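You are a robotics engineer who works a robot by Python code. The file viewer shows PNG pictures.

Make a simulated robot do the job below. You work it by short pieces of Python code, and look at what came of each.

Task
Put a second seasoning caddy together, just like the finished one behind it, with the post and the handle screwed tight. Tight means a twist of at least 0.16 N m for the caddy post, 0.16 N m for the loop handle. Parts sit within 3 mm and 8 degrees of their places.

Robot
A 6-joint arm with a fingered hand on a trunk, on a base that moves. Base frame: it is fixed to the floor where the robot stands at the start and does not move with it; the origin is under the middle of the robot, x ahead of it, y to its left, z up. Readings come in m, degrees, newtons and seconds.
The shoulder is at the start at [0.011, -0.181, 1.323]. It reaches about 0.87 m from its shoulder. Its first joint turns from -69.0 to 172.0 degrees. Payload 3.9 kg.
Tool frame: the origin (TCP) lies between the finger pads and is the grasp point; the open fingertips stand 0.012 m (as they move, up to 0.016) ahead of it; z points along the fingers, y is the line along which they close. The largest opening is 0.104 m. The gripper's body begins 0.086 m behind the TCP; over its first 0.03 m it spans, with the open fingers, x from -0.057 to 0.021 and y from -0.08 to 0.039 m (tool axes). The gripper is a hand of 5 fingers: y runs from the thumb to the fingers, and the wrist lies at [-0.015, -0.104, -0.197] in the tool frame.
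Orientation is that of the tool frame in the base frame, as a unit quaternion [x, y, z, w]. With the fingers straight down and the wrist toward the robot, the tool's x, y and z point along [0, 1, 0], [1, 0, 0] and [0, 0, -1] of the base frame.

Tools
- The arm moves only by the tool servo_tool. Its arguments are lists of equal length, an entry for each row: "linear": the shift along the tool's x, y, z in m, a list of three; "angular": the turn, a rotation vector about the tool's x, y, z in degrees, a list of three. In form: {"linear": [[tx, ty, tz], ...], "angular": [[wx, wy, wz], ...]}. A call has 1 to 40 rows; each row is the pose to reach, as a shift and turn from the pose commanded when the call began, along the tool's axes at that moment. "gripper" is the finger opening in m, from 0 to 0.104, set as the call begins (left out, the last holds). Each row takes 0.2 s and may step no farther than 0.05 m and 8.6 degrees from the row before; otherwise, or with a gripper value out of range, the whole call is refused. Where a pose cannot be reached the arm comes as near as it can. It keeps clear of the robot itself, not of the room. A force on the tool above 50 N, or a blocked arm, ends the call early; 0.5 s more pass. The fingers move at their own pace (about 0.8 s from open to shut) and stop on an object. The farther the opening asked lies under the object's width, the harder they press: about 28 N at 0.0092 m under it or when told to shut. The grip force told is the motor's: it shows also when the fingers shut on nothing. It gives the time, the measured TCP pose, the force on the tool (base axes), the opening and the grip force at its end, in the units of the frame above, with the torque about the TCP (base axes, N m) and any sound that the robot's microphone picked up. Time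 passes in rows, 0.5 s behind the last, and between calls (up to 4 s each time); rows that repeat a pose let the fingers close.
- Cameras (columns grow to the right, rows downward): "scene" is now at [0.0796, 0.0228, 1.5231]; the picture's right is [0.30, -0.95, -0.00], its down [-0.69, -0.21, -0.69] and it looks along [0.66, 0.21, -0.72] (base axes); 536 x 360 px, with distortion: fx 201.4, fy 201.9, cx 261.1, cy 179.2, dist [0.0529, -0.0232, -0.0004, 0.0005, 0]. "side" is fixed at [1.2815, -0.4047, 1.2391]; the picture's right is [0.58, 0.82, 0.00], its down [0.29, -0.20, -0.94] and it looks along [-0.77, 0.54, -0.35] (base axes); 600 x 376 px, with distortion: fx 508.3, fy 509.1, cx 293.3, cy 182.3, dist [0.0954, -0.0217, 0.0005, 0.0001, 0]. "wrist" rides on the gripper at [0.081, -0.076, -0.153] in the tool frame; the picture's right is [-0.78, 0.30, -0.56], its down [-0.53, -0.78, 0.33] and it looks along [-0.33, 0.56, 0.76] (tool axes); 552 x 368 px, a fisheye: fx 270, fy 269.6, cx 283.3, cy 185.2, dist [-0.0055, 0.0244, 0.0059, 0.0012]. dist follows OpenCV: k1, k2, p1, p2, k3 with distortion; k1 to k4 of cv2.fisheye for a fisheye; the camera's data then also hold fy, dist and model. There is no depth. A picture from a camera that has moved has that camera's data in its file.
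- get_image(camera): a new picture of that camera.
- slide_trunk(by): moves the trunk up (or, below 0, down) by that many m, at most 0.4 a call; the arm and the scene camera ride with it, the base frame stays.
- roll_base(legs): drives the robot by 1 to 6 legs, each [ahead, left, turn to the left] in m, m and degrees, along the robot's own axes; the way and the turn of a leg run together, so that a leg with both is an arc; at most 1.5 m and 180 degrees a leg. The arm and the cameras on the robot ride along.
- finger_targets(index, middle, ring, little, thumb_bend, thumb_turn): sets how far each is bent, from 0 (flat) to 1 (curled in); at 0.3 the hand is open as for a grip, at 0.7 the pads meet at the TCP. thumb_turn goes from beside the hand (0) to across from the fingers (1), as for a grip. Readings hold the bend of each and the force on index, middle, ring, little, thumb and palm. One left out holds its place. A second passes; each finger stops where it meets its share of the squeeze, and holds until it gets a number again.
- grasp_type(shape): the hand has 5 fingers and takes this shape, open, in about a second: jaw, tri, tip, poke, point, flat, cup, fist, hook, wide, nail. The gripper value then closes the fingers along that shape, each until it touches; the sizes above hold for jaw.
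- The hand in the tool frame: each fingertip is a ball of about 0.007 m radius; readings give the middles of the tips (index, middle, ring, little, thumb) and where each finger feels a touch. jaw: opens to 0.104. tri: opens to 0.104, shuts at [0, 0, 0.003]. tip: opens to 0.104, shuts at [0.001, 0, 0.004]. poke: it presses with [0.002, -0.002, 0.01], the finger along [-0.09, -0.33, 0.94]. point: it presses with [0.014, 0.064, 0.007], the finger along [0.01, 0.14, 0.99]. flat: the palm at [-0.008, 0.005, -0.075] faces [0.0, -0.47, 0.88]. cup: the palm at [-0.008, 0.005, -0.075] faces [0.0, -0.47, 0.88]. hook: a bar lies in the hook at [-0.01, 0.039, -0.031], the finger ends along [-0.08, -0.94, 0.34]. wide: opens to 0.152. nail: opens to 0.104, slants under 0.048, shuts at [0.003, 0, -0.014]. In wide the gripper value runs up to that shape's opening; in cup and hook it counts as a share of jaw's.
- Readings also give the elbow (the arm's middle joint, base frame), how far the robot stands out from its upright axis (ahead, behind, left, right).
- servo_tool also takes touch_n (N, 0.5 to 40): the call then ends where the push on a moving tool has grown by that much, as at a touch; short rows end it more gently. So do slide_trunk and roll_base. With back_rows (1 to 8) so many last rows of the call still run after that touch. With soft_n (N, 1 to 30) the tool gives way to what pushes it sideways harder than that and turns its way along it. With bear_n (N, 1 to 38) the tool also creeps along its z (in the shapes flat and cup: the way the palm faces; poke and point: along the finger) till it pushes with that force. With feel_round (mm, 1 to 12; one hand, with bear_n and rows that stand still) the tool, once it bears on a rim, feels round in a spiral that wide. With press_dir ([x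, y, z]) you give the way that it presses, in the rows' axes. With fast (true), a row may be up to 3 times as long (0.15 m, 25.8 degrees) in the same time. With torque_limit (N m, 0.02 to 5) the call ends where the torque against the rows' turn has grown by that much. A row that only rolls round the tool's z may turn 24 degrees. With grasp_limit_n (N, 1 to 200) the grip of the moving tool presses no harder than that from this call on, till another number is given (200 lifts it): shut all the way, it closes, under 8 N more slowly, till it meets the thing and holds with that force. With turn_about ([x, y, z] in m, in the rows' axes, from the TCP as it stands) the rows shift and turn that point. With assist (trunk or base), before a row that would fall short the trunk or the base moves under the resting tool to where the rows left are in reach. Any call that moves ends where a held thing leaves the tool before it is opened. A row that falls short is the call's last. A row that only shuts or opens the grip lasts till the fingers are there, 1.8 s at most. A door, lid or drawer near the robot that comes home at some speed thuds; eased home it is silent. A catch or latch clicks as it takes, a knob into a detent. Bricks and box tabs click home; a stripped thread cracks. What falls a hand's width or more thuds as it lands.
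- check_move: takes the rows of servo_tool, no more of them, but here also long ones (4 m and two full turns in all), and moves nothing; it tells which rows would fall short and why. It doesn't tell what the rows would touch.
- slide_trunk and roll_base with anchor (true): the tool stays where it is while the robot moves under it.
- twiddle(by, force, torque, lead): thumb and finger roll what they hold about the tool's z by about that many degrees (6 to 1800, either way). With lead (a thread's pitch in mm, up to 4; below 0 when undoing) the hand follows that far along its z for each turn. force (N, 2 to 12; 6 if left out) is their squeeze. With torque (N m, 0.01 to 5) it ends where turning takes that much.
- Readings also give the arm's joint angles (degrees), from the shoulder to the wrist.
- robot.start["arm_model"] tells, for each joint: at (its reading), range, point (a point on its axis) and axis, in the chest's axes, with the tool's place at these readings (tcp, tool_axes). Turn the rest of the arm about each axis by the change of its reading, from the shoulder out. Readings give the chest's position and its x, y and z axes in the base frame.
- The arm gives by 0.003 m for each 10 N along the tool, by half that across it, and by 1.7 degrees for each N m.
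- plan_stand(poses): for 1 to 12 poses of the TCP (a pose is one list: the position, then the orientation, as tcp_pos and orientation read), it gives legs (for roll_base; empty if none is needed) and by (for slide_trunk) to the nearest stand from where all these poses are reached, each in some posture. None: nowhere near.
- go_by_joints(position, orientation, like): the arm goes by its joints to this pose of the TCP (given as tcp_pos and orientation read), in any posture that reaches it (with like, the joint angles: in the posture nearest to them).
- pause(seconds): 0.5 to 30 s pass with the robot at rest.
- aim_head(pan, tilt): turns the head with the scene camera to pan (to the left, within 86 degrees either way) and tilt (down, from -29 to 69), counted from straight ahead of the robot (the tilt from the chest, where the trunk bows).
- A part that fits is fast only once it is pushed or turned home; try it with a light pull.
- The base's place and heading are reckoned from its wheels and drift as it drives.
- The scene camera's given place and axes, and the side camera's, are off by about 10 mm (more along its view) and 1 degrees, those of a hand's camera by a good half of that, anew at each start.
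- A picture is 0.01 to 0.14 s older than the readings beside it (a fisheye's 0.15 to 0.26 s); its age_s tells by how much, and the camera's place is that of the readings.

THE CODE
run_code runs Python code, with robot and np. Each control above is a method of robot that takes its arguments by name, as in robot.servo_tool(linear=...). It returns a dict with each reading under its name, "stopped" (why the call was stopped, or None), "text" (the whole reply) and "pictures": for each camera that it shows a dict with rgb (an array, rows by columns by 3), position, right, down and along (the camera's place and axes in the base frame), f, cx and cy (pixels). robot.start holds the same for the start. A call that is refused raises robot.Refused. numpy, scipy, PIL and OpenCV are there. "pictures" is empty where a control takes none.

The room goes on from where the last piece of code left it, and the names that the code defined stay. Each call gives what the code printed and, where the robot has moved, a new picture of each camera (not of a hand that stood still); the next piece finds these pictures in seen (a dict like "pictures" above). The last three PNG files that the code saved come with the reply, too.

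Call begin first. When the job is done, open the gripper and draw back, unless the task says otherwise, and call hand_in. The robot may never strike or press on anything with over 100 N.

Request:
begin()

```text
The code runs in /workdir/runs/start0.
clock: 0.0
tcp_pos: [0.4789, -0.318, 1.0655]
orientation: [0.707, 0.708, 0.001, -0.001]
contact_force: [0.0, 0.9, 0.0]
moment: [-0.01, 0.02, 0.02]
gripper_width: 0.1033
grip_force: 0.1
shape: jaw
bend: [0.3, 0.3, 0.3, 0.3, 0.3, 0.97]
finger forces: [0.1, 0.0, 0.0, 0.0, 0.0, 0.0]
fingertips: [[0.0062, 0.0586, 0.0027], [-0.0105, 0.059, 0.0037], [-0.0277, 0.0592, -0.0006], [-0.044, 0.0563, -0.0184], [-0.0002, -0.0588, 0.0024]]
joint angles: [20.5, 25.3, 0.0, 120.2, 24.6, -100.9, 12.6]
elbow: [0.1431, -0.3221, 1.0541]
trunk travel left (down, up): [-0.425, 0.032]
robot x, y, heading: [-0.0037, -0.0014, 0.0]
stands out: [0.555, 0.284, 0.284, 0.394]
chest position: [-0.0278, -0.003, 1.3219]
chest axes: [[1.0, 0.0, -0.0042], [0.0, 1.0, 0.0029], [0.0042, -0.0029, 1.0]]
head pan, tilt: [17.4, 46.0]
at 0 s; pictures: scene, wrist, side
```

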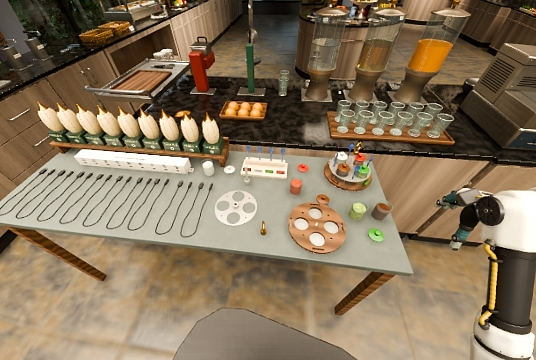

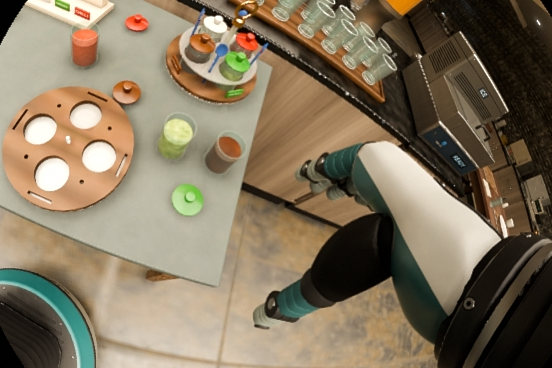

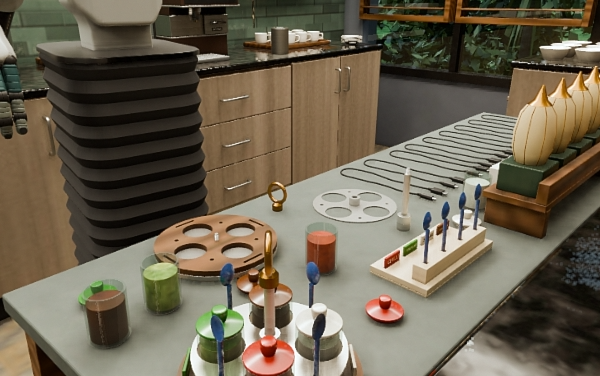

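```python
import numpy as np, cv2, json
from PIL import Image
print(robot.start.keys())
for k,v in robot.start['pictures'].items():
    print(k, {a:(b if a!='rgb' else b.shape) for a,b in v.items()})
print(robot.start['arm_model'])
def crop(p, x0,y0,x1,y1, s=4, name='c.png'):
    im=Image.fromarray(p['rgb'] if isinstance(p,dict) else p).crop((x0,y0,x1,y1))
    im=im.resize((int(im.width*s),int(im.height*s)),Image.LANCZOS); im.save(name); return im
P=robot.start['pictures']
crop(P['scene'],190,130,410,280,6,'a.png')
crop(P['side'],60,150,510,376,3,'b.png')
crop(P['wrist'],0,0,290,240,4.5,'c.png')
```

```text
dict_keys(['stopped', 'text', 'clock', 'tcp_pos', 'orientation', 'contact_force', 'moment', 'gripper_width', 'grip_force', 'shape', 'bend', 'finger forces', 'fingertips', 'joint angles', 'elbow', 'trunk travel left (down, up)', 'robot x, y, heading', 'stands out', 'chest position', 'chest axes', 'head pan, tilt', 'pictures', 'arm_model'])
scene {'position': array([0.0796, 0.0228, 1.5231]), 'right': array([ 0.2988, -0.9543, -0.004 ]), 'down': array([-0.6893, -0.213 , -0.6925]), 'along': array([ 0.66  ,  0.2097, -0.7214]), 'f': 201.4, 'cx': 261.1, 'cy': 179.2, 'fy': 201.9, 'dist': array([ 0.0529, -0.0232, -0.0004,  0.0005,  0.    ]), 'model': 'radial', 'age_s': 0.028, 'rgb': (360, 536, 3)}
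wrist {'position': array([ 0.4012, -0.237 ,  1.2191]), 'right': array([ 0.2968, -0.7764,  0.556 ]), 'down': array([-0.776 , -0.5354, -0.3333]), 'along': array([ 0.5564, -0.3325, -0.7615]), 'f': 270.0, 'cx': 283.3, 'cy': 185.2, 'fy': 269.6, 'dist': array([-0.0055,  0.0244,  0.0059,  0.0012]), 'model': 'fisheye', 'age_s': 0.181, 'rgb': (368, 552, 3)}
side {'position': array([ 1.2815, -0.4047,  1.2391]), 'right': array([0.5772, 0.8166, 0.    ]), 'down': array([ 0.2853, -0.2017, -0.937 ]), 'along': array([-0.7651,  0.5409, -0.3494]), 'f': 508.3, 'cx': 293.3, 'cy': 182.3, 'fy': 509.1, 'dist': array([ 0.0954, -0.0217,  0.0005,  0.0001,  0.    ]), 'model': 'radial', 'age_s': 0.117, 'rgb': (376, 600, 3)}
{'at': [20.54, 25.33, 0.0, 120.22, 24.58, -100.87, 12.59], 'range': [[-66.0, 170.0], [-23.0, 147.0], [0.0, 0.0], [2.0, 144.0], [-164.0, 164.0], [-115.0, 115.0], [-172.0, 172.0]], 'point': [[0.0391, -0.1078, 0.0014], [0.0391, -0.1775, 0.0016], [0.0706, -0.2202, -0.0823], [0.1722, -0.3199, -0.2675], [0.2574, -0.3099, -0.2134], [0.4018, -0.3253, -0.0547], [0.4351, -0.3255, -0.0985]], 'axis': [[0.0, -1.0, 0.0029], [-0.9362, -0.001, -0.3515], [0.0, 0.0, 0.0], [-0.1504, -0.9027, 0.4031], [0.649, 0.2174, 0.729], [0.1735, -0.9753, 0.1364], [0.6051, -0.0037, -0.7962]], 'slides': [False, False, False, False, False, False, False], 'tcp': [0.5071, -0.3112, -0.2516], 'tool_axes': [[0.0, 1.0, -0.0047], [1.0, 0.0, 0.0041], [0.0041, -0.0047, -1.0]]}
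at 0 s; pictures: a.png, b.png, c.png
```

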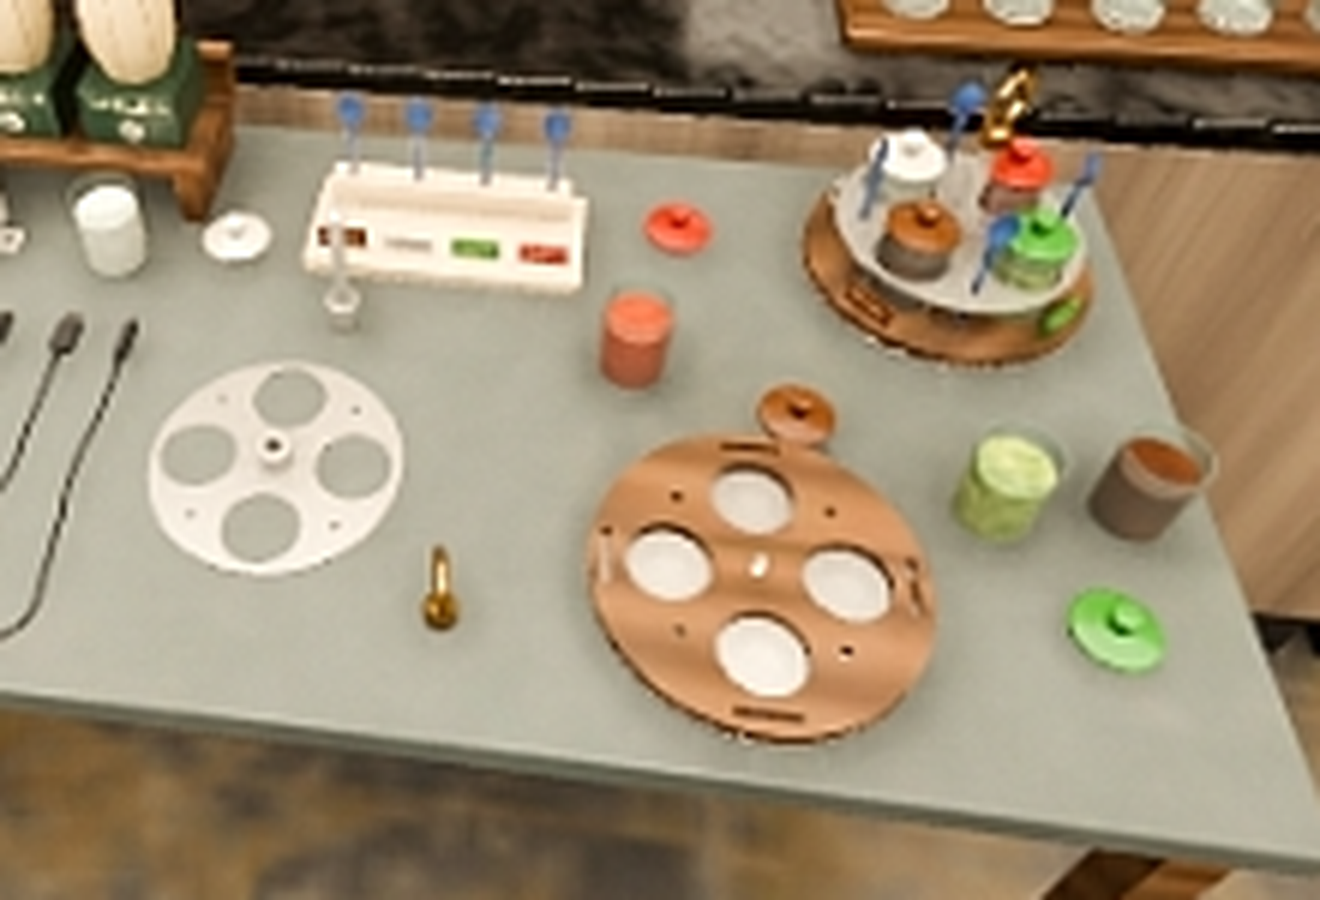

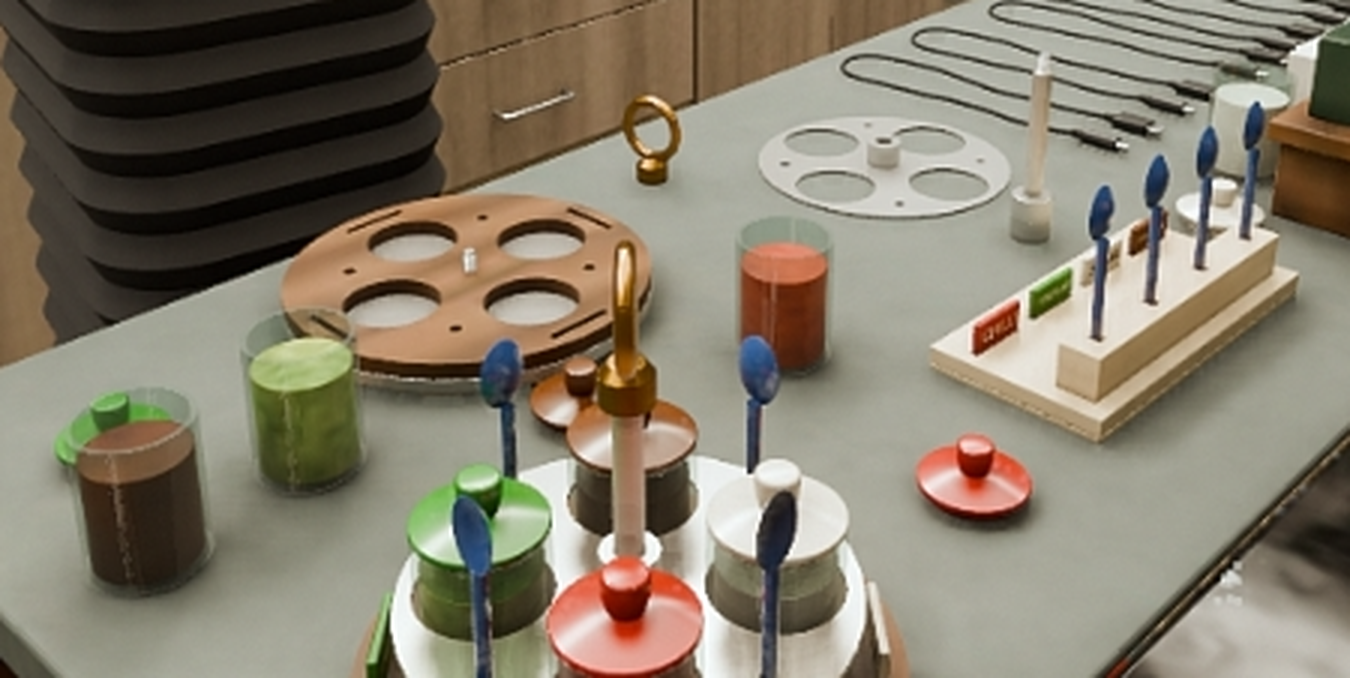

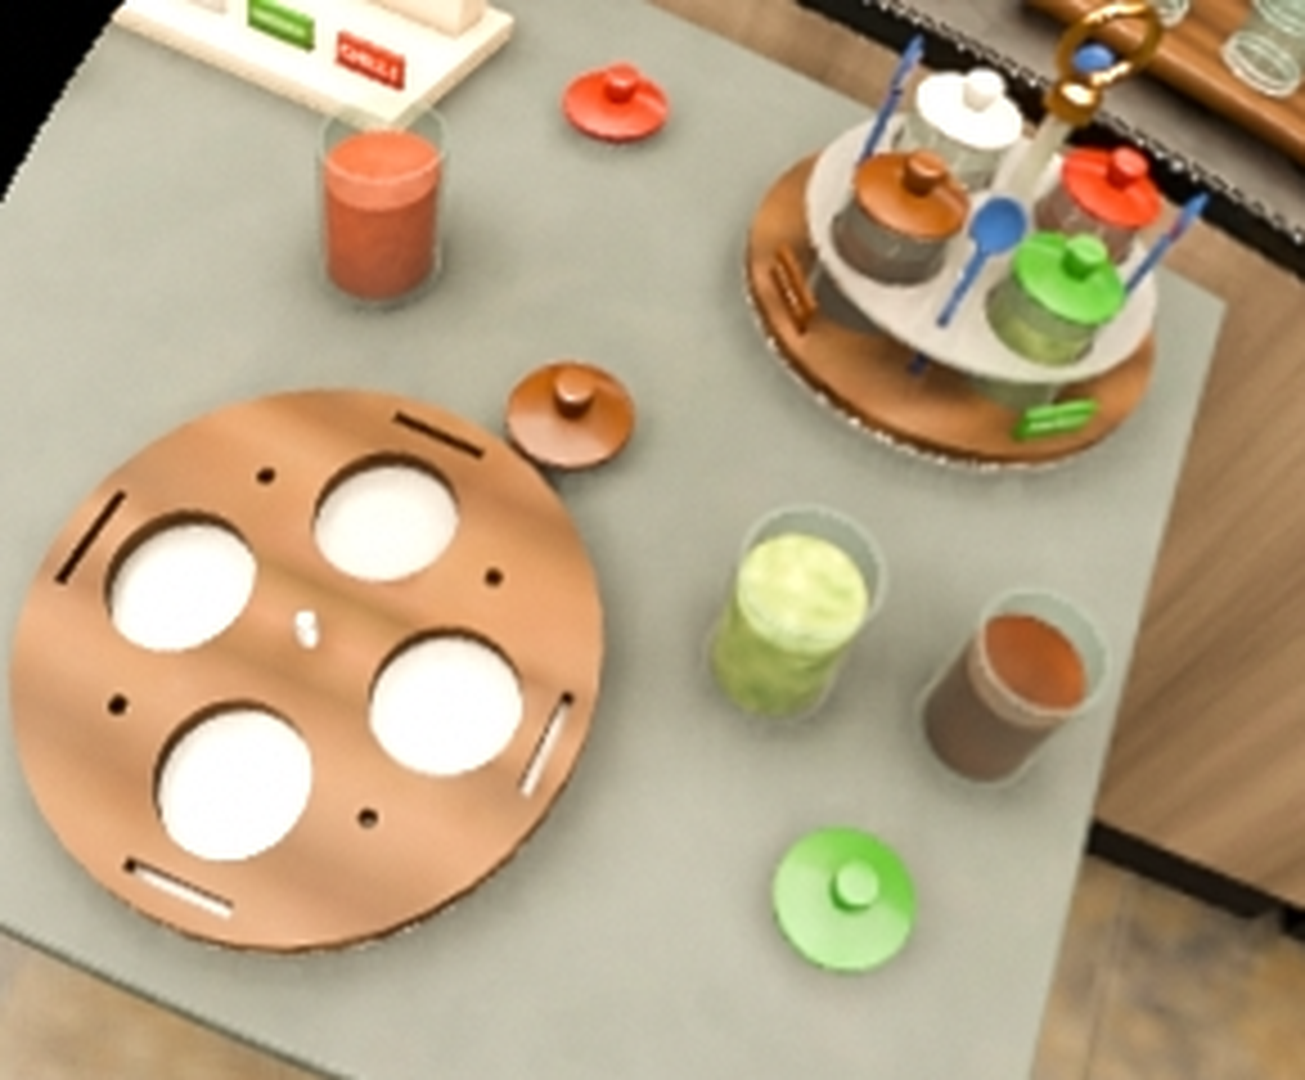

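```python
import os
helper = r'''
import numpy as np, cv2, json, pickle
from PIL import Image, ImageDraw
from scipy.spatial.transform import Rotation as Rot
from scipy.optimize import least_squares
np.set_printoptions(precision=4, suppress=True, linewidth=160)
def camR(p): return np.array([p['right'],p['down'],p['along']],float)
def Kmat(p): return np.array([[p['f'],0,p['cx']],[0,p['fy'],p['cy']],[0,0,1.]])
def ray(p,uv):
    uv=np.array(uv,float).reshape(-1,1,2)
    if p['model']=='fisheye': n=cv2.fisheye.undistortPoints(uv,Kmat(p),np.array(p['dist'],float))
    else: n=cv2.undistortPointsIter(uv,Kmat(p),np.array(p['dist'],float),None,None,(3,50,1e-10))
    n=n.reshape(-1,2); d=np.c_[n,np.ones(len(n))]@camR(p)
    d/=np.linalg.norm(d,axis=1,keepdims=True)
    return d[0] if len(d)==1 else d
def proj(p,X):
    X=np.array(X,float); one=X.ndim==1
    c=(X.reshape(-1,3)-p['position'])@camR(p).T
    k=p['dist']
    if p['model']=='fisheye':
        r=np.hypot(c[:,0],c[:,1]); th=np.arctan2(r,c[:,2])
        td=th*(1+k[0]*th**2+k[1]*th**4+k[2]*th**6+k[3]*th**8)
        s=td/np.maximum(r,1e-12); x=c[:,0]*s; y=c[:,1]*s
    else:
        a=c[:,0]/c[:,2]; b=c[:,1]/c[:,2]; r2=a*a+b*b; f=1+k[0]*r2+k[1]*r2*r2+k[4]*r2**3
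        x=a*f+2*k[2]*a*b+k[3]*(r2+2*a*a); y=b*f+k[2]*(r2+2*b*b)+2*k[3]*a*b
    o=np.c_[x*p['f']+p['cx'],y*p['fy']+p['cy']]
    return o[0] if one else o
def onz(p,uv,z):
    d=ray(p,uv); o=np.array(p['position'])
    if d.ndim==1: return o+d*(z-o[2])/d[2]
    return o+d*((z-o[2])/d[:,2])[:,None]
def tri(obs):
    A=np.zeros((3,3)); b=np.zeros(3)
    for p,uv in obs:
        d=ray(p,uv); M=np.eye(3)-np.outer(d,d); A+=M; b+=M@p['position']
    X=np.linalg.solve(A,b)
    return X, [np.round(proj(p,X)-np.array(uv),1).tolist() for p,uv in obs]
def crop(p, x0,y0,x1,y1, s=4, name='c.png', grid=0, pts=None, lines=None, gamma=None):
    a=p['rgb'] if isinstance(p,dict) else p
    if gamma: a=(255*(a/255.)**gamma).astype(np.uint8)
    x0,y0,x1,y1=[int(round(v)) for v in (x0,y0,x1,y1)]
    im=Image.fromarray(a).crop((x0,y0,x1,y1))
    im=im.resize((int(im.width*s),int(im.height*s)),Image.BICUBIC)
    dr=ImageDraw.Draw(im)
    T=lambda u,v:((u-x0+.5)*s,(v-y0+.5)*s)
    if grid:
        for u in range((x0//grid+1)*grid,x1,grid):
            X=T(u,0)[0]; dr.line([(X,0),(X,8)],fill=(255,0,255)); dr.text((X-8,9),str(u),fill=(255,0,255))
            for v in range((y0//grid+1)*grid,y1,grid):
                Y=T(0,v)[1]; dr.ellipse([X-1,Y-1,X+1,Y+1],fill=(255,0,255))
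        for v in range((y0//grid+1)*grid,y1,grid):
            Y=T(0,v)[1]; dr.line([(0,Y),(8,Y)],fill=(255,0,255)); dr.text((10,Y-5),str(v),fill=(255,0,255))
    if pts is not None:
        for q in np.array(pts).reshape(-1,2):
            X,Y=T(*q); dr.line([(X-4,Y),(X+4,Y)],fill=(0,255,255)); dr.line([(X,Y-4),(X,Y+4)],fill=(0,255,255))
    if lines is not None:
        for L in lines: dr.line([T(*q) for q in L],fill=(0,255,255))
    if name: im.save(name)
    return im
def circ(c,r,n=48):
    a=np.linspace(0,2*np.pi,n+1); return np.array(c)+r*np.c_[np.cos(a),np.sin(a),0*a]
'''
open('h1.py','w').write(helper); exec(helper)
P=robot.start['pictures']
def S(x,y): return (190+x/6-.5,130+y/6-.5)
def D(x,y): return (60+x/3-.5,150+y/3-.5)
def W(x,y): return (x/4.5-.5,y/4.5-.5)
pts={'stud top':[(P['scene'],S(762,558)),(P['side'],D(469,250)),(P['wrist'],W(305,617))],
'redlid top':[(P['scene'],S(680,212)),(P['side'],D(975,440)),(P['wrist'],W(622,74))],
'brownlid top':[(P['scene'],S(798,397)),(P['side'],D(582,362)),(P['wrist'],W(573,384))],
'greenlid top':[(P['scene'],S(1126,611)),(P['side'],D(110,400)),(P['wrist'],W(856,880))],
'hub':[(P['scene'],S(273,445)),(P['side'],D(884,141))],
'handle top':[(P['scene'],S(439,548)),(P['side'],D(652,96))],
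'handle base':[(P['scene'],S(440,615)),(P['side'],D(652,178))],
'post top':[(P['scene'],S(336,212)),(P['side'],D(1045,55))],
'post base':[(P['scene'],S(343,318)),(P['side'],D(1030,232))],
'model handle top':[(P['scene'],S(1022,68)),(P['side'],D(626,242)),(P['wrist'],W(1118,3))],
'model red lid':[(P['scene'],S(1024,145)),(P['side'],D(626,566)),(P['wrist'],W(1130,158))],
'spoon1 top':[(P['scene'],S(560,112)),(P['side'],D(1104,187))],
'spoon4 top':[(P['scene'],S(348,95)),(P['side'],D(1256,103))],
'spoon1 hole':[(P['scene'],S(554,188)),(P['side'],D(1098,337))],
'chili':[(P['scene'],S(543,254)),(P['side'],D(997,327)),(P['wrist'],W(371,61))],
}
for k,v in pts.items(): print(k,*tri(v))
```

```text
stud top [ 0.5388 -0.0525  0.8408] [[-0.3, 1.5], [-2.7, 0.8], [0.4, -6.1]]
redlid top [0.8493 0.053  0.836 ] [[-1.0, 2.1], [-2.6, 1.8], [3.2, -5.6]]
brownlid top [ 0.6812 -0.0612  0.836 ] [[-0.6, 1.9], [-3.0, 1.3], [1.7, -6.2]]
greenlid top [ 0.5721 -0.2648  0.8369] [[-1.6, 1.1], [-4.0, -0.7], [1.6, -3.5]]
hub [0.5377 0.2829 0.8343] [[0.4, 0.6], [1.3, -0.8]]
handle top [0.4652 0.1366 0.878 ] [[0.9, 1.0], [2.3, -1.0]]
handle base [0.4587 0.1363 0.8132] [[0.3, 0.3], [0.7, -0.3]]
post top [0.6769 0.2822 0.9365] [[0.2, 0.3], [0.7, -0.5]]
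post base [0.6788 0.2828 0.8192] [[0.5, 0.7], [1.8, -1.3]]
model handle top [ 0.869  -0.15    1.0035] [[-3.2, 3.3], [-3.5, 1.3], [7.8, -5.7]]
model red lid [ 0.9161 -0.1841  0.9122] [[-2.5, 2.0], [-5.6, 2.0], [4.6, -4.0]]
spoon1 top [0.8348 0.1537 0.9383] [[0.2, 0.4], [1.2, -0.9]]
spoon4 top [0.8027 0.3174 0.9388] [[0.4, 0.9], [2.2, -2.0]]
spoon1 hole [0.8393 0.1539 0.8573] [[0.2, 0.2], [0.9, -0.6]]
chili [0.7722 0.1484 0.8302] [[-0.5, 2.4], [-1.6, 1.5], [2.5, -6.5]]
at 0 s; pictures: none, as the robot has not moved
```

```python
helper2 = r'''
def Rz(d): return Rot.from_euler('z',d,degrees=True).as_matrix()
def Rx(d): return Rot.from_euler('x',d,degrees=True).as_matrix()
def Ry(d): return Rot.from_euler('y',d,degrees=True).as_matrix()
R0=np.array([[0,1,0],[1,0,0],[0,0,-1.]])
def Rdown(yaw): return Rz(yaw)@R0
def q(R): return Rot.from_matrix(R).as_quat().tolist()
def Rof(r): return Rot.from_quat(r['orientation']).as_matrix()
'''
open('h2.py','w').write(helper2); exec(helper2)
print(onz(P['scene'],[(413,273),(373,154),(0,222),(208,170),(229.5,169.5)],0.81))
for name,L in {'all':[(0.54,-0.05,0.85),(0.57,-0.27,0.83),(0.85,0.05,0.83),(0.80,0.32,0.92),(0.72,0.46,0.85),(0.46,0.14,0.86),(0.54,-0.05,1.05),(0.68,-0.3,0.86)],
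 'left':[(0.54,-0.05,0.85),(0.85,0.05,0.83),(0.80,0.32,0.92),(0.72,0.46,0.85),(0.46,0.14,0.86),(0.54,-0.05,1.05)]}.items():
  for yaw in (0,30):
    r=robot.plan_stand(poses=[list(p)+q(Rdown(yaw)) for p in L]); print(name,yaw,r['text'])
```

```text
[[ 0.4694 -0.3807  0.81  ]
 [ 1.0939 -0.297   0.81  ]
 [ 0.1937  1.1633  0.81  ]
 [ 0.7139  0.5094  0.81  ]
 [ 0.7499  0.406   0.81  ]]
all 0 legs: None
by: None
all 30 legs: None
by: None
left 0 legs: None
by: None
left 30 legs: None
by: None
at 0 s; pictures: scene, wrist, side
```

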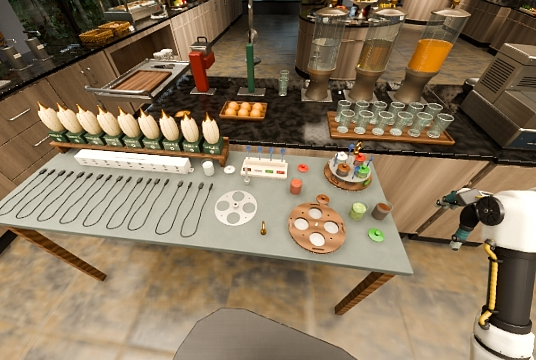

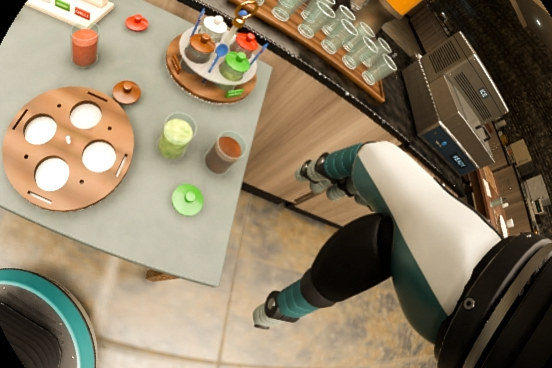

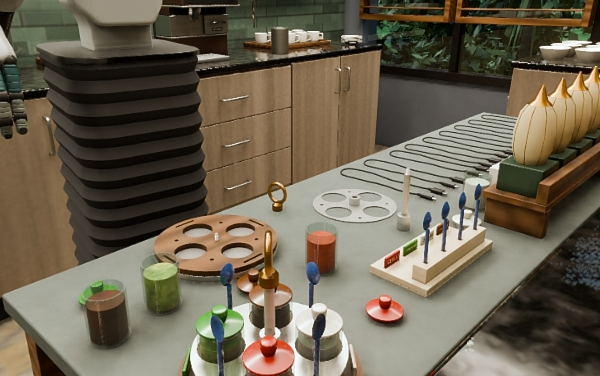

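```python
helper3 = r'''
AM=robot.start['arm_model']
Q0=np.array(AM['at']); QR=np.array(AM['range']); JP=np.array(AM['point']); JA=np.array(AM['axis'])
TA=np.array(AM['tool_axes']).T
IDX=[0,1,3,4,5,6]
def fk(qq,full=False):
    R=np.eye(3); t=np.zeros(3); pts=[]
    for i in IDX:
        a=JA[i]/np.linalg.norm(JA[i]); Ri=Rot.from_rotvec(a*np.radians(qq[i]-Q0[i])).as_matrix()
        pts.append(R@JP[i]+t)
        t=t+R@(JP[i]-Ri@JP[i]); R=R@Ri
    if full: return R@np.array(AM['tcp'])+t, R@TA, np.array(pts)
    return R@np.array(AM['tcp'])+t, R@TA
def ik(p,R,chest,CA=np.eye(3),q0=None):
    pc=CA.T@(np.array(p)-chest); Rc=CA.T@R
    q0=Q0.copy() if q0 is None else np.array(q0,float)
    def f(x):
        qq=np.zeros(7); qq[IDX]=x; a,b=fk(qq)
        return np.r_[(a-pc)*1000, np.degrees(Rot.from_matrix(b@Rc.T).as_rotvec())*3]
    lo,hi=QR[IDX,0],QR[IDX,1]
    s=least_squares(f,np.clip(q0[IDX],lo+.1,hi-.1),bounds=(lo,hi),max_nfev=60)
    qq=np.zeros(7); qq[IDX]=s.x
    return qq, np.linalg.norm(s.fun)
'''
open('h3.py','w').write(helper3); exec(helper3)
ch=np.array(robot.start['chest position'])
for dz in (0,-0.1,-0.2):
  for yaw in (-60,-30,0,30,60,90):
    print('dz',dz,'yaw',yaw)
    for y in (0.3,0.15,0,-0.15,-0.3):
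        s=''
        for x in (0.45,0.55,0.65,0.75,0.85):
            s+=' '
            for z in (0.83,1.03):
                qq,e=ik((x,y,z),Rdown(yaw),ch+[0,0,dz]); s+='#' if e<1 else '.'
        print('  y%5.2f'%y,s)
```

```text
dz 0 yaw -60
  y 0.30  .. .. .. .. ..
  y 0.15  .. .. .. .. ..
  y 0.00  .. .. .. .. ..
  y-0.15  .. #. .# .. ..
  y-0.30  ## ## .# .. ..
dz 0 yaw -30
  y 0.30  .. .. .. .. ..
  y 0.15  .. .. .. .. ..
  y 0.00  .. .. .. .. ..
  y-0.15  #. ## ## .. ..
  y-0.30  ## ## ## .. ..
dz 0 yaw 0
  y 0.30  .. .. .. .. ..
  y 0.15  .. .. .. .. ..
  y 0.00  .. .. #. .. ..
  y-0.15  ## ## ## .. ..
  y-0.30  ## ## ## .. ..
dz 0 yaw 30
  y 0.30  .. .. .. .. ..
  y 0.15  .. .. .. .. ..
  y 0.00  .. #. ## .. ..
  y-0.15  ## ## ## .. ..
  y-0.30  ## ## .# .. ..
dz 0 yaw 60
  y 0.30  .. .. .. .. ..
  y 0.15  .. .. .. .. ..
  y 0.00  #. ## .# .. ..
  y-0.15  ## ## .# .. ..
  y-0.30  ## ## .# .. ..
dz 0 yaw 90
  y 0.30  .. .. .. .. ..
  y 0.15  .. .. .. .. ..
  y 0.00  #. ## .. .. ..
  y-0.15  #. #. .. .. ..
  y-0.30  ## .. .. .. ..
dz -0.1 yaw -60
  y 0.30  .. .. .. .. ..
  y 0.15  .. .. .. .. ..
  y 0.00  .. .. .. .. ..
  y-0.15  .. #. ## .. ..
  y-0.30  #. ## ## .. ..
dz -0.1 yaw -30
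  y 0.30  .. .. .. .. ..
  y 0.15  .. .. .. .. ..
  y 0.00  .. .. .. .. ..
  y-0.15  .. ## ## .. ..
  y-0.30  #. ## ## .. ..
dz -0.1 yaw 0
  y 0.30  .. .. .. .. ..
  y 0.15  .. .. .. .. ..
  y 0.00  .. .. .. .. ..
  y-0.15  #. ## ## .# ..
  y-0.30  ## ## ## .. ..
dz -0.1 yaw 30
  y 0.30  .. .. .. .. ..
  y 0.15  .. .. .. .. ..
  y 0.00  .. .. ## .. ..
  y-0.15  #. ## ## .. ..
  y-0.30  ## ## ## .. ..
dz -0.1 yaw 60
  y 0.30  .. .. .. .. ..
  y 0.15  .. .. .. .. ..
  y 0.00  .. ## ## .. ..
  y-0.15  #. #. ## .. ..
  y-0.30  ## ## .# .. ..
dz -0.1 yaw 90
  y 0.30  .. .. .. .. ..
  y 0.15  .. .. .. .. ..
  y 0.00  #. #. .. .. ..
  y-0.15  #. #. .. .. ..
  y-0.30  #. #. .. .. ..
dz -0.2 yaw -60
  y 0.30  .. .. .. .. ..
  y 0.15  .. .. .. .. ..
  y 0.00  .. .. .. .. ..
  y-0.15  .. .. ## .. ..
  y-0.30  #. #. ## .. ..
dz -0.2 yaw -30
  y 0.30  .. .. .. .. ..
  y 0.15  .. .. .. .. ..
  y 0.00  .. .. .. .. ..
  y-0.15  .. ## ## .. ..
  y-0.30  #. #. ## .. ..
dz -0.2 yaw 0
  y 0.30  .. .. .. .. ..
  y 0.15  .. .. .. .. ..
  y 0.00  .. .. .. .. ..
  y-0.15  #. #. ## .. ..
  y-0.30  #. #. ## .. ..
dz -0.2 yaw 30
  y 0.30  .. .. .. .. ..
  y 0.15  .. .. .. .. ..
  y 0.00  .. .. ## .. ..
  y-0.15  #. #. ## .. ..
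  y-0.30  ## #. ## .. ..
dz -0.2 yaw 60
  y 0.30  .. .. .. .. ..
  y 0.15  .. .. .. .. ..
  y 0.00  .. #. ## .. ..
  y-0.15  #. #. ## .. ..
  y-0.30  ## #. #. .. ..
dz -0.2 yaw 90
  y 0.30  .. .. .. .. ..
  y 0.15  .. .. .. .. ..
  y 0.00  .. #. .. .. ..
  y-0.15  .. .. .. .. ..
  y-0.30  #. .. .. .. ..
at 0 s; pictures: none, as the robot has not moved
```

```python
helper3 = r'''
AM=robot.start['arm_model']
Q0=np.array(AM['at']); QR=np.array(AM['range']); JP=np.array(AM['point']); JA=np.array(AM['axis'])
TA=Rot.from_matrix(np.array(AM['tool_axes']).T).as_matrix()
IDX=[0,1,3,4,5,6]
for _i in IDX: JA[_i]/=np.linalg.norm(JA[_i])
def rodr(v): return cv2.Rodrigues(np.asarray(v,float))[0]
def rlog(R): return Rot.from_matrix(R).as_rotvec()
def fk(qq,full=False):
    R=np.eye(3); t=np.zeros(3); pts=[]; ax=[]
    for i in IDX:
        Ri=rodr(JA[i]*np.radians(qq[i]-Q0[i]))
        pts.append(R@JP[i]+t); ax.append(R@JA[i])
        t=t+R@(JP[i]-Ri@JP[i]); R=R@Ri
    if full: return R@np.array(AM['tcp'])+t, R@TA, np.array(pts), np.array(ax)
    return R@np.array(AM['tcp'])+t, R@TA
def ik(p,R,chest,CA=np.eye(3),q0=None,n=40):
    pc=CA.T@(np.array(p)-chest); Rc=CA.T@R
    qq=Q0.copy() if q0 is None else np.array(q0,float)
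    for it in range(n):
        a,b,pts,ax=fk(qq,True)
        e=np.r_[pc-a,0.2*cv2.Rodrigues(Rc@b.T)[0].ravel()]
        if np.linalg.norm(e)<1e-4: break
        J=np.r_[np.cross(ax,a-pts).T,0.2*ax.T]
        d=np.linalg.solve(J.T@J+1e-4*np.eye(6),J.T@e)
        m=np.abs(d).max()
        if m>0.4: d*=0.4/m
        qq[IDX]=np.clip(qq[IDX]+np.degrees(d),QR[IDX,0],QR[IDX,1])
    return qq, np.linalg.norm(e)*1000
def margin(qq): return np.min(np.minimum(qq-QR[:,0],QR[:,1]-qq)[IDX])
'''
open('h3.py','w').write(helper3); exec(helper3)
xs=np.arange(0.3,0.81,0.05)
for dz in (0,-0.1):
  for z in (0.83,0.95,1.05):
    print('dz',dz,'z',z, 'blocks: yaw -45,-20,0,20,45,70,90 ; x from .3 to .8')
    for y in np.arange(0.1,-0.71,-0.05):
        s=''
        for yaw in (-45,-20,0,20,45,70,90):
            s+=' |'
            for x in xs:
                qq,e=ik((x,y,z),Rdown(yaw),ch+[0,0,dz],n=25); s+='#' if e<1 else '.'
        print('  y%5.2f'%y,s)
```

```text
####.. |.########.. |.#######... |.######.... |######.....
  y-0.35  |#########.. |.########.. |.########.. |..######... |..#####.... |.#####..... |######.....
  y-0.40  |########... |..######... |..######... |..######... |..#####.... |.#####..... |#####......
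  y-0.45  |.#######... |..######... |...#####... |..#####.... |..####..... |.####...... |####.......
  y-0.50  |..######... |..######... |...####.... |..#####.... |..###...... |.###....... |####.......
  y-0.55  |..#####.... |...####.... |...####.... |..####..... |.####...... |###........ |###........
  y-0.60  |..####..... |..####..... |..####..... |..###...... |###........ |##......... |#..........
  y-0.65  |..####..... |..###...... |..###...... |.###....... |##......... |........... |...........
  y-0.70  |..###...... |..##....... |.##........ |##......... |........... |........... |...........
dz 0 z 1.05 blocks: yaw -45,-20,0,20,45,70,90 ; x from .3 to .8
  y 0.10  |........... |........... |........... |........... |........... |........... |......#....
  y 0.05  |........... |........... |........... |........... |.......#... |......##... |.....##....
  y 0.00  |........... |........... |........#.. |.......##.. |......###.. |.....###... |.....##....
  y-0.05  |........... |........#.. |.......##.. |......###.. |....#####.. |.....###... |......#....
  y-0.10  |.......##.. |.......##.. |......###.. |....#####.. |....#####.. |.....###... |......#....
  y-0.15  |......###.. |.....####.. |...#######. |..#######.. |...######.. |.....###... |......#....
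  y-0.20  |....#####.. |..#######.. |.#########. |..#######.. |..#######.. |.#######... |##....#....
  y-0.25  |.########.. |.########.. |..#######.. |..#######.. |..######... |.#######... |###...#....
  y-0.30  |.########.. |..#######.. |..#######.. |..#######.. |..######... |.######.... |.##........
  y-0.35  |.########.. |..#######.. |...######.. |...######.. |...#####... |..#####.... |.##........
  y-0.40  |..#######.. |...######.. |...######.. |...#####... |...####.... |..####..... |.##..#.....
  y-0.45  |..######... |...######.. |...#####... |...#####... |...####.... |..####..... |.##........
  y-0.50  |...#####... |...#####... |....####... |...####.... |..####..... |..###...... |.#.........
  y-0.55  |...#####... |...####.... |...####.... |...###..... |..###...... |.###....... |#..........
  y-0.60  |...####.... |...####.... |...###..... |...##...... |..##....... |###........ |#..........
  y-0.65  |...###..... |...###..... |....#...... |..##....... |.##........ |#.......... |...........
  y-0.70  |...##...... |....#...... |..#........ |.##........ |#.......... |........... |...........
dz -0.1 z 0.83 blocks: yaw -45,-20,0,20,45,70,90 ; x from .3 to .8
  y 0.10  |........... |........... |........... |........... |........... |......#.... |...........
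  y 0.05  |........... |........... |........... |........... |.......#... |.....##.... |.....#.....
  y 0.00  |........... |........... |........#.. |.......#... |.....###... |....###.... |...####....
  y-0.05  |........... |.......##.. |.......##.. |.....####.. |...#####... |..#####.... |...####....
  y-0.10  |......##... |......###.. |.....####.. |...######.. |.#######... |#######.... |...####....
  y-0.15  |.....###... |....#####.. |...######.. |#########.. |########... |#######.... |#..####....
  y-0.20  |...######.. |.########.. |#########.. |#########.. |########... |#######.... |######.....
  y-0.25  |#########.. |#########.. |#########.. |#########.. |########... |#######.... |######.....
  y-0.30  |#########.. |#########.. |#########.. |.#######... |.#######... |#######.... |######.....
  y-0.35  |########... |#########.. |.#######... |..######... |.######.... |.#####..... |#####......
  y-0.40  |########... |.#######... |..######... |..######... |..#####.... |.#####..... |#####......
  y-0.45  |.#######... |..######... |..######... |..#####.... |.#####..... |.####...... |####.......
  y-0.50  |..#####.... |..#####.... |..#####.... |..####..... |.####...... |####....... |###........
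  y-0.55  |..#####.... |..#####.... |..####..... |..####..... |.###....... |###........ |##.........
  y-0.60  |..####..... |..####..... |..####..... |.####...... |###........ |##......... |#..........
  y-0.65  |..####..... |..###...... |.###....... |###........ |##......... |........... |...........
  y-0.70  |.#.##...... |..##....... |###........ |#.......... |........... |........... |...........
dz -0.1 z 0.95 blocks: yaw -45,-20,0,20,45,70,90 ; x from .3 to .8
  y 0.10  |........... |........... |........... |........... |........... |........... |......#....
  y 0.05  |........... |........... |........... |........... |.......#... |......##... |.....##....
  y 0.00  |........... |........... |........#.. |.......##.. |......###.. |.....###... |.....##....
  y-0.05  |........... |........#.. |.......##.. |......###.. |....#####.. |.....###... |......#....
  y-0.10  |.......##.. |.......##.. |......###.. |....#####.. |....#####.. |.....###... |......#....
  y-0.15  |......###.. |.....####.. |...#######. |..#######.. |...######.. |.....###... |......#....
  y-0.20  |....#####.. |..#######.. |.#########. |..#######.. |..#######.. |.#######... |##....#....
  y-0.25  |.########.. |.########.. |..#######.. |..#######.. |..######... |.#######... |###...#....
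  y-0.30  |.########.. |..#######.. |..#######.. |..#######.. |..######... |.######.... |.##........
  y-0.35  |.########.. |..#######.. |...######.. |...######.. |...#####... |..#####.... |.##........
  y-0.40  |..#######.. |...######.. |...######.. |...#####... |...####.... |..####..... |.##..#.....
  y-0.45  |..######... |...######.. |...#####... |...#####... |...####.... |..####..... |.##........
  y-0.50  |...#####... |...#####... |....####... |...####.... |..####..... |..###...... |.#.........
  y-0.55  |...#####... |...####.... |...####.... |...###..... |..###...... |.###....... |#..........
  y-0.60  |...####.... |...####.... |...###..... |...##...... |..##....... |###........ |#..........
  y-0.65  |...###..... |...###..... |....#...... |..##....... |.##........ |#.......... |...........
  y-0.70  |...##...... |....#...... |..#........ |.##........ |#.......... |........... |...........
dz -0.1 z 1.05 blocks: yaw -45,-20,0,20,45,70,90 ; x from .3 to .8
  y 0.10  |........... |........... |........... |........... |........... |.......#... |......#....
  y 0.05  |........... |........... |........... |........... |.......##.. |......##... |......#....
  y 0.00  |........... |........... |........#.. |........#.. |......###.. |......##... |......#....
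  y-0.05  |........#.. |........#.. |.......##.. |......###.. |.....####.. |......##... |...........
  y-0.10  |.......##.. |.......##.. |......####. |.....####.. |......###.. |......##... |...........
  y-0.15  |......###.. |.....#####. |....######. |.....####.. |......###.. |......##... |#..........
  y-0.20  |....#####.. |....######. |.....#####. |.....####.. |......###.. |.##...##... |##.........
  y-0.25  |....#####.. |.....#####. |.....#####. |..#..####.. |..#######.. |.###..##... |##.........
  y-0.30  |.....####.. |.....####.. |..#.#####.. |...######.. |..######... |..##..#.... |.##...#....
  y-0.35  |.....####.. |..#.#####.. |...######.. |...######.. |...#####... |..##..#.... |.##........
  y-0.40  |....#####.. |...######.. |...######.. |...#####... |...####.... |..##....... |.#.........
  y-0.45  |...######.. |...######.. |....####... |...#####... |...####.... |..##.#..... |.#.........
  y-0.50  |...#####... |....####... |....####... |...####.... |...###..... |..#........ |.#.........
  y-0.55  |...#####... |....####... |....###.... |...###..... |..###...... |.#......... |...........
  y-0.60  |...####.... |....###.... |...###..... |...##...... |..##....... |........... |...........
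  y-0.65  |...###..... |...###..... |...##...... |..#........ |.##........ |........... |...........
  y-0.70  |...##...... |...##...... |..#........ |.##........ |#.......... |........... |...........
at 0 s; pictures: none, as the robot has not moved
```

```python
helper4 = r'''
class St: pass
def sync(r):
    G.last=r; G.p=np.array(r['tcp_pos'],float); G.R=Rof(r)
def brief(r,tag=''):
    R=Rof(r); yaw=np.degrees(np.arctan2(R[1,1],R[0,1])); 
    extra=''
    for k in r:
        if k not in KNOWN: extra+=' | %s: %s'%(k,r[k])
    print(tag,'t%.0f'%r['clock'],'p',np.array(r['tcp_pos']),'yaw%.1f'%yaw,'z',np.round(R[:,2],3),'F',r['contact_force'],'M',r['moment'],'w',r['gripper_width'],'gf',r['grip_force'],'ff',r.get('finger forces'),'STOP:%s'%r['stopped'] if r['stopped'] else '',extra)
KNOWN=set(robot.start.keys())
def rows_to(way, v=0.03, w=7., hold=0, p0=None, R0_=None, ease=True):
    p0=G.p if p0 is None else p0; Ra=G.R if R0_ is None else R0_
    poses=[]; pa,Rp=p0,Ra
    for (p,R) in way:
        p=np.array(p,float); rv=rlog(Rp.T@R)
        n=int(max(1,np.ceil(np.linalg.norm(p-pa)/v-1e-6),np.ceil(np.degrees(np.linalg.norm(rv))/w-1e-6)))
        for i in range(1,n+1): poses.append((pa+(p-pa)*i/n, Rp@rodr(rv*i/n)))
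        pa,Rp=p,R
    poses+= [poses[-1]]*hold
    return poses
def enc(poses):
    return dict(linear=[(G.R.T@(p-G.p)).tolist() for p,R in poses], angular=[np.degrees(rlog(G.R.T@R)).tolist() for p,R in poses])
def run_poses(poses, quiet=False, tag='', **kw):
    r=None
    while poses:
        n=min(40,len(poses))
        while n>1 and max(np.linalg.norm(rlog(G.R.T@R)) for p,R in poses[:n])>2.9: n-=1
        ch_,poses=poses[:n],poses[n:]
        r=robot.servo_tool(**enc(ch_),**kw)
        G.last=r
        err=np.linalg.norm(np.array(r['tcp_pos'])-ch_[-1][0]); ea=np.degrees(np.linalg.norm(rlog(Rof(r).T@ch_[-1][1])))
        if r['stopped'] or err>0.006 or ea>3 or 'bear_n' in kw or 'soft_n' in kw:
            sync(r)
            if r['stopped'] or not('bear_n' in kw or 'soft_n' in kw):
                print('!! err %.4f %.1f'%(err,ea)); break
        else: G.p,G.R=ch_[-1][0].copy(),ch_[-1][1].copy()
    if not quiet: brief(r,tag)
    return r
def move(p=None,R=None,v=0.03,w=7.,hold=0,**kw):
    return run_poses(rows_to([(G.p if p is None else p, G.R if R is None else R)],v,w,hold),**kw)
def path(way,v=0.03,w=7.,hold=0,**kw): return run_poses(rows_to(way,v,w,hold),**kw)
def rel(d,**kw): return move(G.p+np.array(d,float),**kw)
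def chest():
    r=G.last; return np.array(r['chest position']), np.array(r['chest axes']).T
def reach(p,R,q0=None):
    c,A=chest(); qq,e=ik(p,R,c,A,G.last['joint angles'] if q0 is None else q0); return np.round(qq,0),round(e,1),round(margin(qq),0)
def chk(way):
    qq=G.last['joint angles']; c,A=chest(); worst=0; mm=999
    for p,R in rows_to(way,0.03,10):
        qq,e=ik(p,R,c,A,qq); worst=max(worst,e); mm=min(mm,margin(qq))
    return round(worst,1),round(mm,0),np.round(qq,0)
def shot(cam='wrist',name=None):
    r=robot.get_image(camera=cam); p=dict(r['pictures'][cam])
    rr=r if 'tcp_pos' in r else G.last
    p['tcp']=np.array(rr['tcp_pos']); p['R']=Rof(rr); p['cp']=G.p.copy(); p['cR']=G.R.copy(); p['cam']=cam; p['base']=rr.get('robot x, y, heading'); p['q']=rr.get('joint angles')
    if name: V[name]=p
    return p
def roll(legs,**kw):
    r=robot.roll_base(legs=legs,**kw); sync(r); brief(r,'roll'); print('  base',r['robot x, y, heading'],'q',r['joint angles']); return r
'''
open('h4.py','w').write(helper4); exec(helper4)
G=St(); V={}; sync(robot.start)
for k in P: V['s_'+k]=P[k]
r=roll([[0,0.11,10]])
print(r['text'])
r=robot.get_image(camera='wrist'); print(r['text'], r.keys())
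```

```text
roll t2 p [ 0.5166 -0.1212  1.0659] yaw9.8 z [-0.003  0.003 -1.   ] F [0.0, 0.6, 0.5] M [0.02, -0.01, 0.02] w 0.1033 gf 0.0 ff [0.0, 0.0, 0.1, 0.0, 0.0, 0.0]  
  base [-0.0116, 0.1133, 9.7] q [20.5, 25.4, 0.0, 120.1, 24.7, -100.8, 12.6]
clock: 1.8
tcp_pos: [0.5166, -0.1212, 1.0659]
orientation: [0.644, 0.765, 0.0, -0.002]
contact_force: [0.0, 0.6, 0.5]
moment: [0.02, -0.01, 0.02]
gripper_width: 0.1033
grip_force: 0.0
shape: jaw
bend: [0.3, 0.3, 0.3, 0.3, 0.3, 0.97]
finger forces: [0.0, 0.0, 0.1, 0.0, 0.0, 0.0]
fingertips: [[0.0062, 0.0586, 0.0027], [-0.0105, 0.059, 0.0037], [-0.0277, 0.0592, -0.0006], [-0.044, 0.0563, -0.0184], [-0.0002, -0.0588, 0.0024]]
joint angles: [20.5, 25.4, 0.0, 120.1, 24.7, -100.8, 12.6]
elbow: [0.1853, -0.184, 1.0538]
trunk travel left (down, up): [-0.425, 0.032]
robot x, y, heading: [-0.0116, 0.1133, 9.7]
stands out: [0.555, 0.292, 0.285, 0.394]
chest position: [-0.0362, 0.1015, 1.3224]
chest axes: [[0.9855, 0.1696, -0.0043], [-0.1696, 0.9855, 0.0017], [0.0045, -0.001, 1.0]]
head pan, tilt: [17.4, 46.0]
taken dict_keys(['stopped', 'text', 'taken', 'pictures'])
at 2 s; pictures: scene, wrist, side
```

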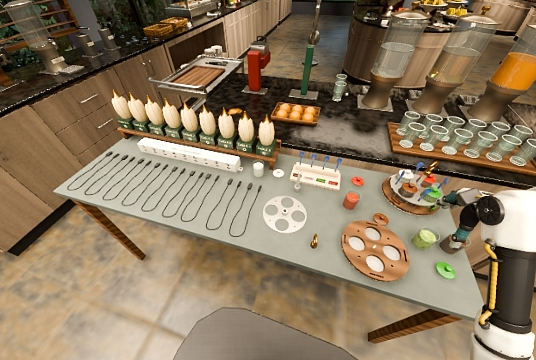

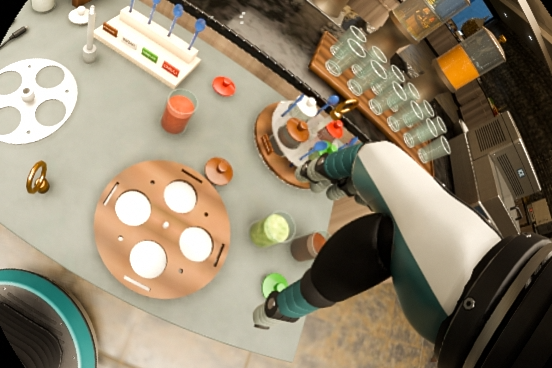

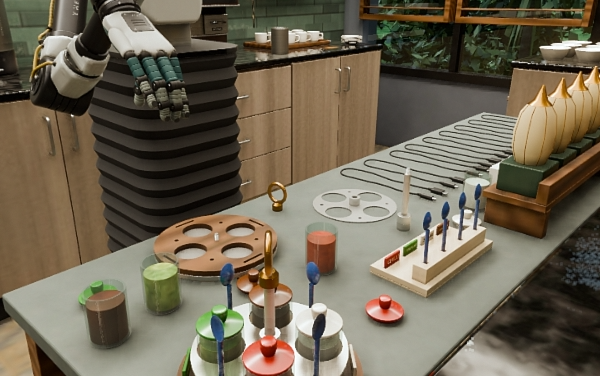

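```python
robot.aim_head(pan=-15,tilt=48)
FT={}
ims=[]
for sh in ('tip','nail','tri','jaw'):
    r=robot.grasp_type(shape=sh); G.last=r
    print(sh,r['bend'],r['gripper_width'])
    for g in (0.07,0.05,0.03,0.02,0.01,0.0):
        r=move(gripper=g,hold=2,quiet=True)
        FT[sh,g]=r['fingertips']; print('  ',g,r['gripper_width'],r['bend'],r['fingertips'])
        if g==0.02:
            a=shot('wrist',sh+'_w'); b=shot('side',sh+'_s')
            ims.append(np.hstack([np.array(crop(a,200,60,552,368,1,None).resize((528,462))),np.array(crop(b,40,0,240,175,1,None).resize((528,462),Image.BICUBIC))]))
Image.fromarray(np.vstack(ims[:2])).save('a.png'); Image.fromarray(np.vstack(ims[2:])).save('b.png')
brief(r)
```

```text
tip [0.31, 0.9, 0.92, 0.92, 0.3, 0.97] 0.1018
   0.07 0.0707 [0.43, 0.93, 0.95, 0.96, 0.42, 1.0] [[0.0004, 0.0424, 0.004], [-0.0087, -0.0041, -0.047], [-0.0256, -0.007, -0.0561], [-0.0367, -0.0088, -0.0622], [0.0007, -0.043, 0.0028]]
   0.05 0.0493 [0.51, 0.93, 0.95, 0.96, 0.53, 1.0] [[-0.001, 0.0328, 0.0044], [-0.0087, -0.0041, -0.047], [-0.0245, -0.0069, -0.0551], [-0.0368, -0.0083, -0.0621], [-0.0002, -0.0334, 0.0031]]
   0.03 0.0316 [0.58, 0.93, 0.95, 0.96, 0.58, 1.0] [[0.0002, 0.0225, 0.0039], [-0.0087, -0.0041, -0.047], [-0.0239, -0.007, -0.0555], [-0.0368, -0.0083, -0.0621], [0.0002, -0.0215, 0.0028]]
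   0.02 0.0191 [0.62, 0.93, 0.95, 0.96, 0.62, 1.0] [[0.0001, 0.0166, 0.0035], [-0.0087, -0.0041, -0.047], [-0.0249, -0.0067, -0.0553], [-0.0374, -0.0079, -0.0622], [0.0, -0.0183, 0.0035]]
   0.01 0.0092 [0.65, 0.93, 0.95, 0.96, 0.66, 1.0] [[0.0008, 0.0115, 0.0052], [-0.0087, -0.0041, -0.047], [-0.0246, -0.0074, -0.0558], [-0.0367, -0.008, -0.0617], [0.0006, -0.0126, 0.0029]]
   0.0 0.0002 [0.76, 0.96, 0.99, 0.99, 0.78, 1.0] [[0.0051, -0.0152, -0.0036], [-0.008, -0.0016, -0.0531], [-0.0247, -0.0072, -0.0615], [-0.0357, -0.0074, -0.066], [-0.0064, 0.0079, -0.0043]]
nail [0.33, 0.94, 0.97, 0.97, 0.32, 0.98] 0.0957
   0.07 0.0706 [0.43, 0.93, 0.95, 0.96, 0.45, 1.0] [[-0.0009, 0.0424, 0.0028], [-0.0084, -0.0022, -0.0468], [-0.0244, -0.0064, -0.056], [-0.0374, -0.0074, -0.0621], [-0.0003, -0.0429, 0.0023]]
   0.05 0.05 [0.58, 0.93, 0.95, 0.96, 0.38, 1.0] [[0.0009, 0.0326, -0.0128], [-0.0084, -0.0022, -0.0468], [-0.0244, -0.0064, -0.056], [-0.0374, -0.0074, -0.0621], [0.0019, -0.0337, -0.0135]]
   0.03 0.0291 [0.71, 0.93, 0.95, 0.96, 0.5, 1.0] [[0.0016, 0.0209, -0.0145], [-0.009, -0.0042, -0.0467], [-0.0244, -0.0064, -0.056], [-0.0374, -0.0074, -0.0621], [0.0018, -0.0219, -0.0147]]
   0.02 0.0202 [0.72, 0.93, 0.95, 0.96, 0.5, 1.0] [[0.003, 0.0164, -0.0144], [-0.009, -0.0042, -0.0467], [-0.0242, -0.0067, -0.0546], [-0.0374, -0.0074, -0.0621], [0.0028, -0.018, -0.0147]]
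   0.01 0.01 [0.74, 0.93, 0.95, 0.96, 0.5, 1.0] [[0.004, 0.0121, -0.014], [-0.009, -0.0042, -0.0467], [-0.0248, -0.0076, -0.055], [-0.0364, -0.0078, -0.0614], [0.002, -0.0132, -0.0164]]
   0.0 0.0 [0.77, 0.96, 0.98, 0.99, 0.52, 1.0] [[0.0052, 0.0032, -0.0142], [-0.0082, -0.0037, -0.0518], [-0.0251, -0.0067, -0.059], [-0.0359, -0.0086, -0.0648], [0.002, -0.0061, -0.0159]]
tri [0.33, 0.34, 0.96, 0.97, 0.33, 0.98] 0.0969
   0.07 0.0699 [0.43, 0.43, 0.95, 0.96, 0.43, 0.99] [[0.0091, 0.042, 0.0034], [-0.0095, 0.0417, 0.0042], [-0.0248, -0.0072, -0.0547], [-0.0362, -0.0082, -0.062], [0.0, -0.0427, 0.0024]]
   0.05 0.0492 [0.51, 0.51, 0.95, 0.96, 0.51, 1.0] [[0.009, 0.0317, 0.0038], [-0.0095, 0.0331, 0.0044], [-0.0248, -0.0072, -0.0547], [-0.0357, -0.0088, -0.0621], [-0.0002, -0.0329, 0.0038]]
   0.03 0.0299 [0.58, 0.59, 0.95, 0.96, 0.58, 1.0] [[0.0095, 0.0217, 0.0039], [-0.0089, 0.0214, 0.0035], [-0.0248, -0.0072, -0.0547], [-0.0357, -0.0088, -0.0621], [-0.0004, -0.023, 0.0027]]
   0.02 0.019 [0.63, 0.63, 0.96, 0.97, 0.62, 1.0] [[0.0086, 0.0161, 0.0039], [-0.0087, 0.0168, 0.0034], [-0.0246, -0.0068, -0.0557], [-0.0366, -0.0085, -0.0632], [0.0001, -0.0167, 0.003]]
   0.01 0.0101 [0.66, 0.66, 0.95, 0.96, 0.67, 1.0] [[0.0087, 0.0118, 0.0037], [-0.0092, 0.0116, 0.004], [-0.0248, -0.0063, -0.0554], [-0.0355, -0.0083, -0.0616], [0.0004, -0.0125, 0.0035]]
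   0.0 0.0 [0.71, 0.72, 0.98, 0.99, 0.7, 1.0] [[0.0077, 0.0045, 0.0047], [-0.0093, 0.0004, 0.0029], [-0.0247, -0.007, -0.0593], [-0.036, -0.0082, -0.0652], [0.0, -0.0008, 0.0024]]
jaw [0.34, 0.32, 0.34, 0.42, 0.32, 0.98] 0.099
   0.07 0.0706 [0.43, 0.44, 0.43, 0.45, 0.43, 0.99] [[0.0059, 0.0421, 0.0042], [-0.0104, 0.0417, 0.0042], [-0.0271, 0.043, 0.0003], [-0.0427, 0.0406, -0.0121], [-0.0009, -0.0427, 0.0024]]
   0.05 0.0501 [0.51, 0.51, 0.51, 0.51, 0.51, 1.0] [[0.006, 0.0319, 0.004], [-0.0105, 0.032, 0.003], [-0.0269, 0.0318, 0.0], [-0.043, 0.035, -0.0121], [0.0002, -0.0334, 0.0032]]
   0.03 0.0307 [0.59, 0.59, 0.58, 0.59, 0.58, 1.0] [[0.0063, 0.0217, 0.0046], [-0.0112, 0.0226, 0.0042], [-0.0272, 0.0234, -0.0003], [-0.043, 0.0232, -0.0118], [-0.0003, -0.0232, 0.0032]]
   0.02 0.0196 [0.62, 0.62, 0.62, 0.62, 0.62, 1.0] [[0.0061, 0.0168, 0.0042], [-0.011, 0.0162, 0.004], [-0.0269, 0.018, -0.0004], [-0.0431, 0.0202, -0.0116], [-0.0003, -0.0159, 0.0029]]
   0.01 0.0087 [0.66, 0.66, 0.66, 0.66, 0.67, 1.0] [[0.0059, 0.0119, 0.004], [-0.011, 0.0127, 0.0038], [-0.0272, 0.0129, 0.0002], [-0.042, 0.0147, -0.0117], [0.0004, -0.0132, 0.0035]]
   0.0 0.0 [0.72, 0.72, 0.71, 0.71, 0.75, 1.0] [[0.007, -0.0007, 0.0016], [-0.0103, -0.0007, 0.0018], [-0.0271, 0.0039, 0.0], [-0.0435, 0.006, -0.0125], [-0.0019, 0.011, -0.004]]
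 t40 p [ 0.516  -0.1212  1.0662] yaw9.8 z [-0.003  0.003 -1.   ] F [0.6, -0.2, -0.7] M [-0.02, -0.01, 0.0] w 0.0 gf 27.7 ff [0.1, 0.0, 0.0, 0.0, 0.1, 0.0]   | mean force: [-0.22, -0.06, -0.03] | joints allow a turn about the tool's z of: [80.0, -80.0]
at 40 s; pictures: scene, wrist, side, a.png, b.png
```

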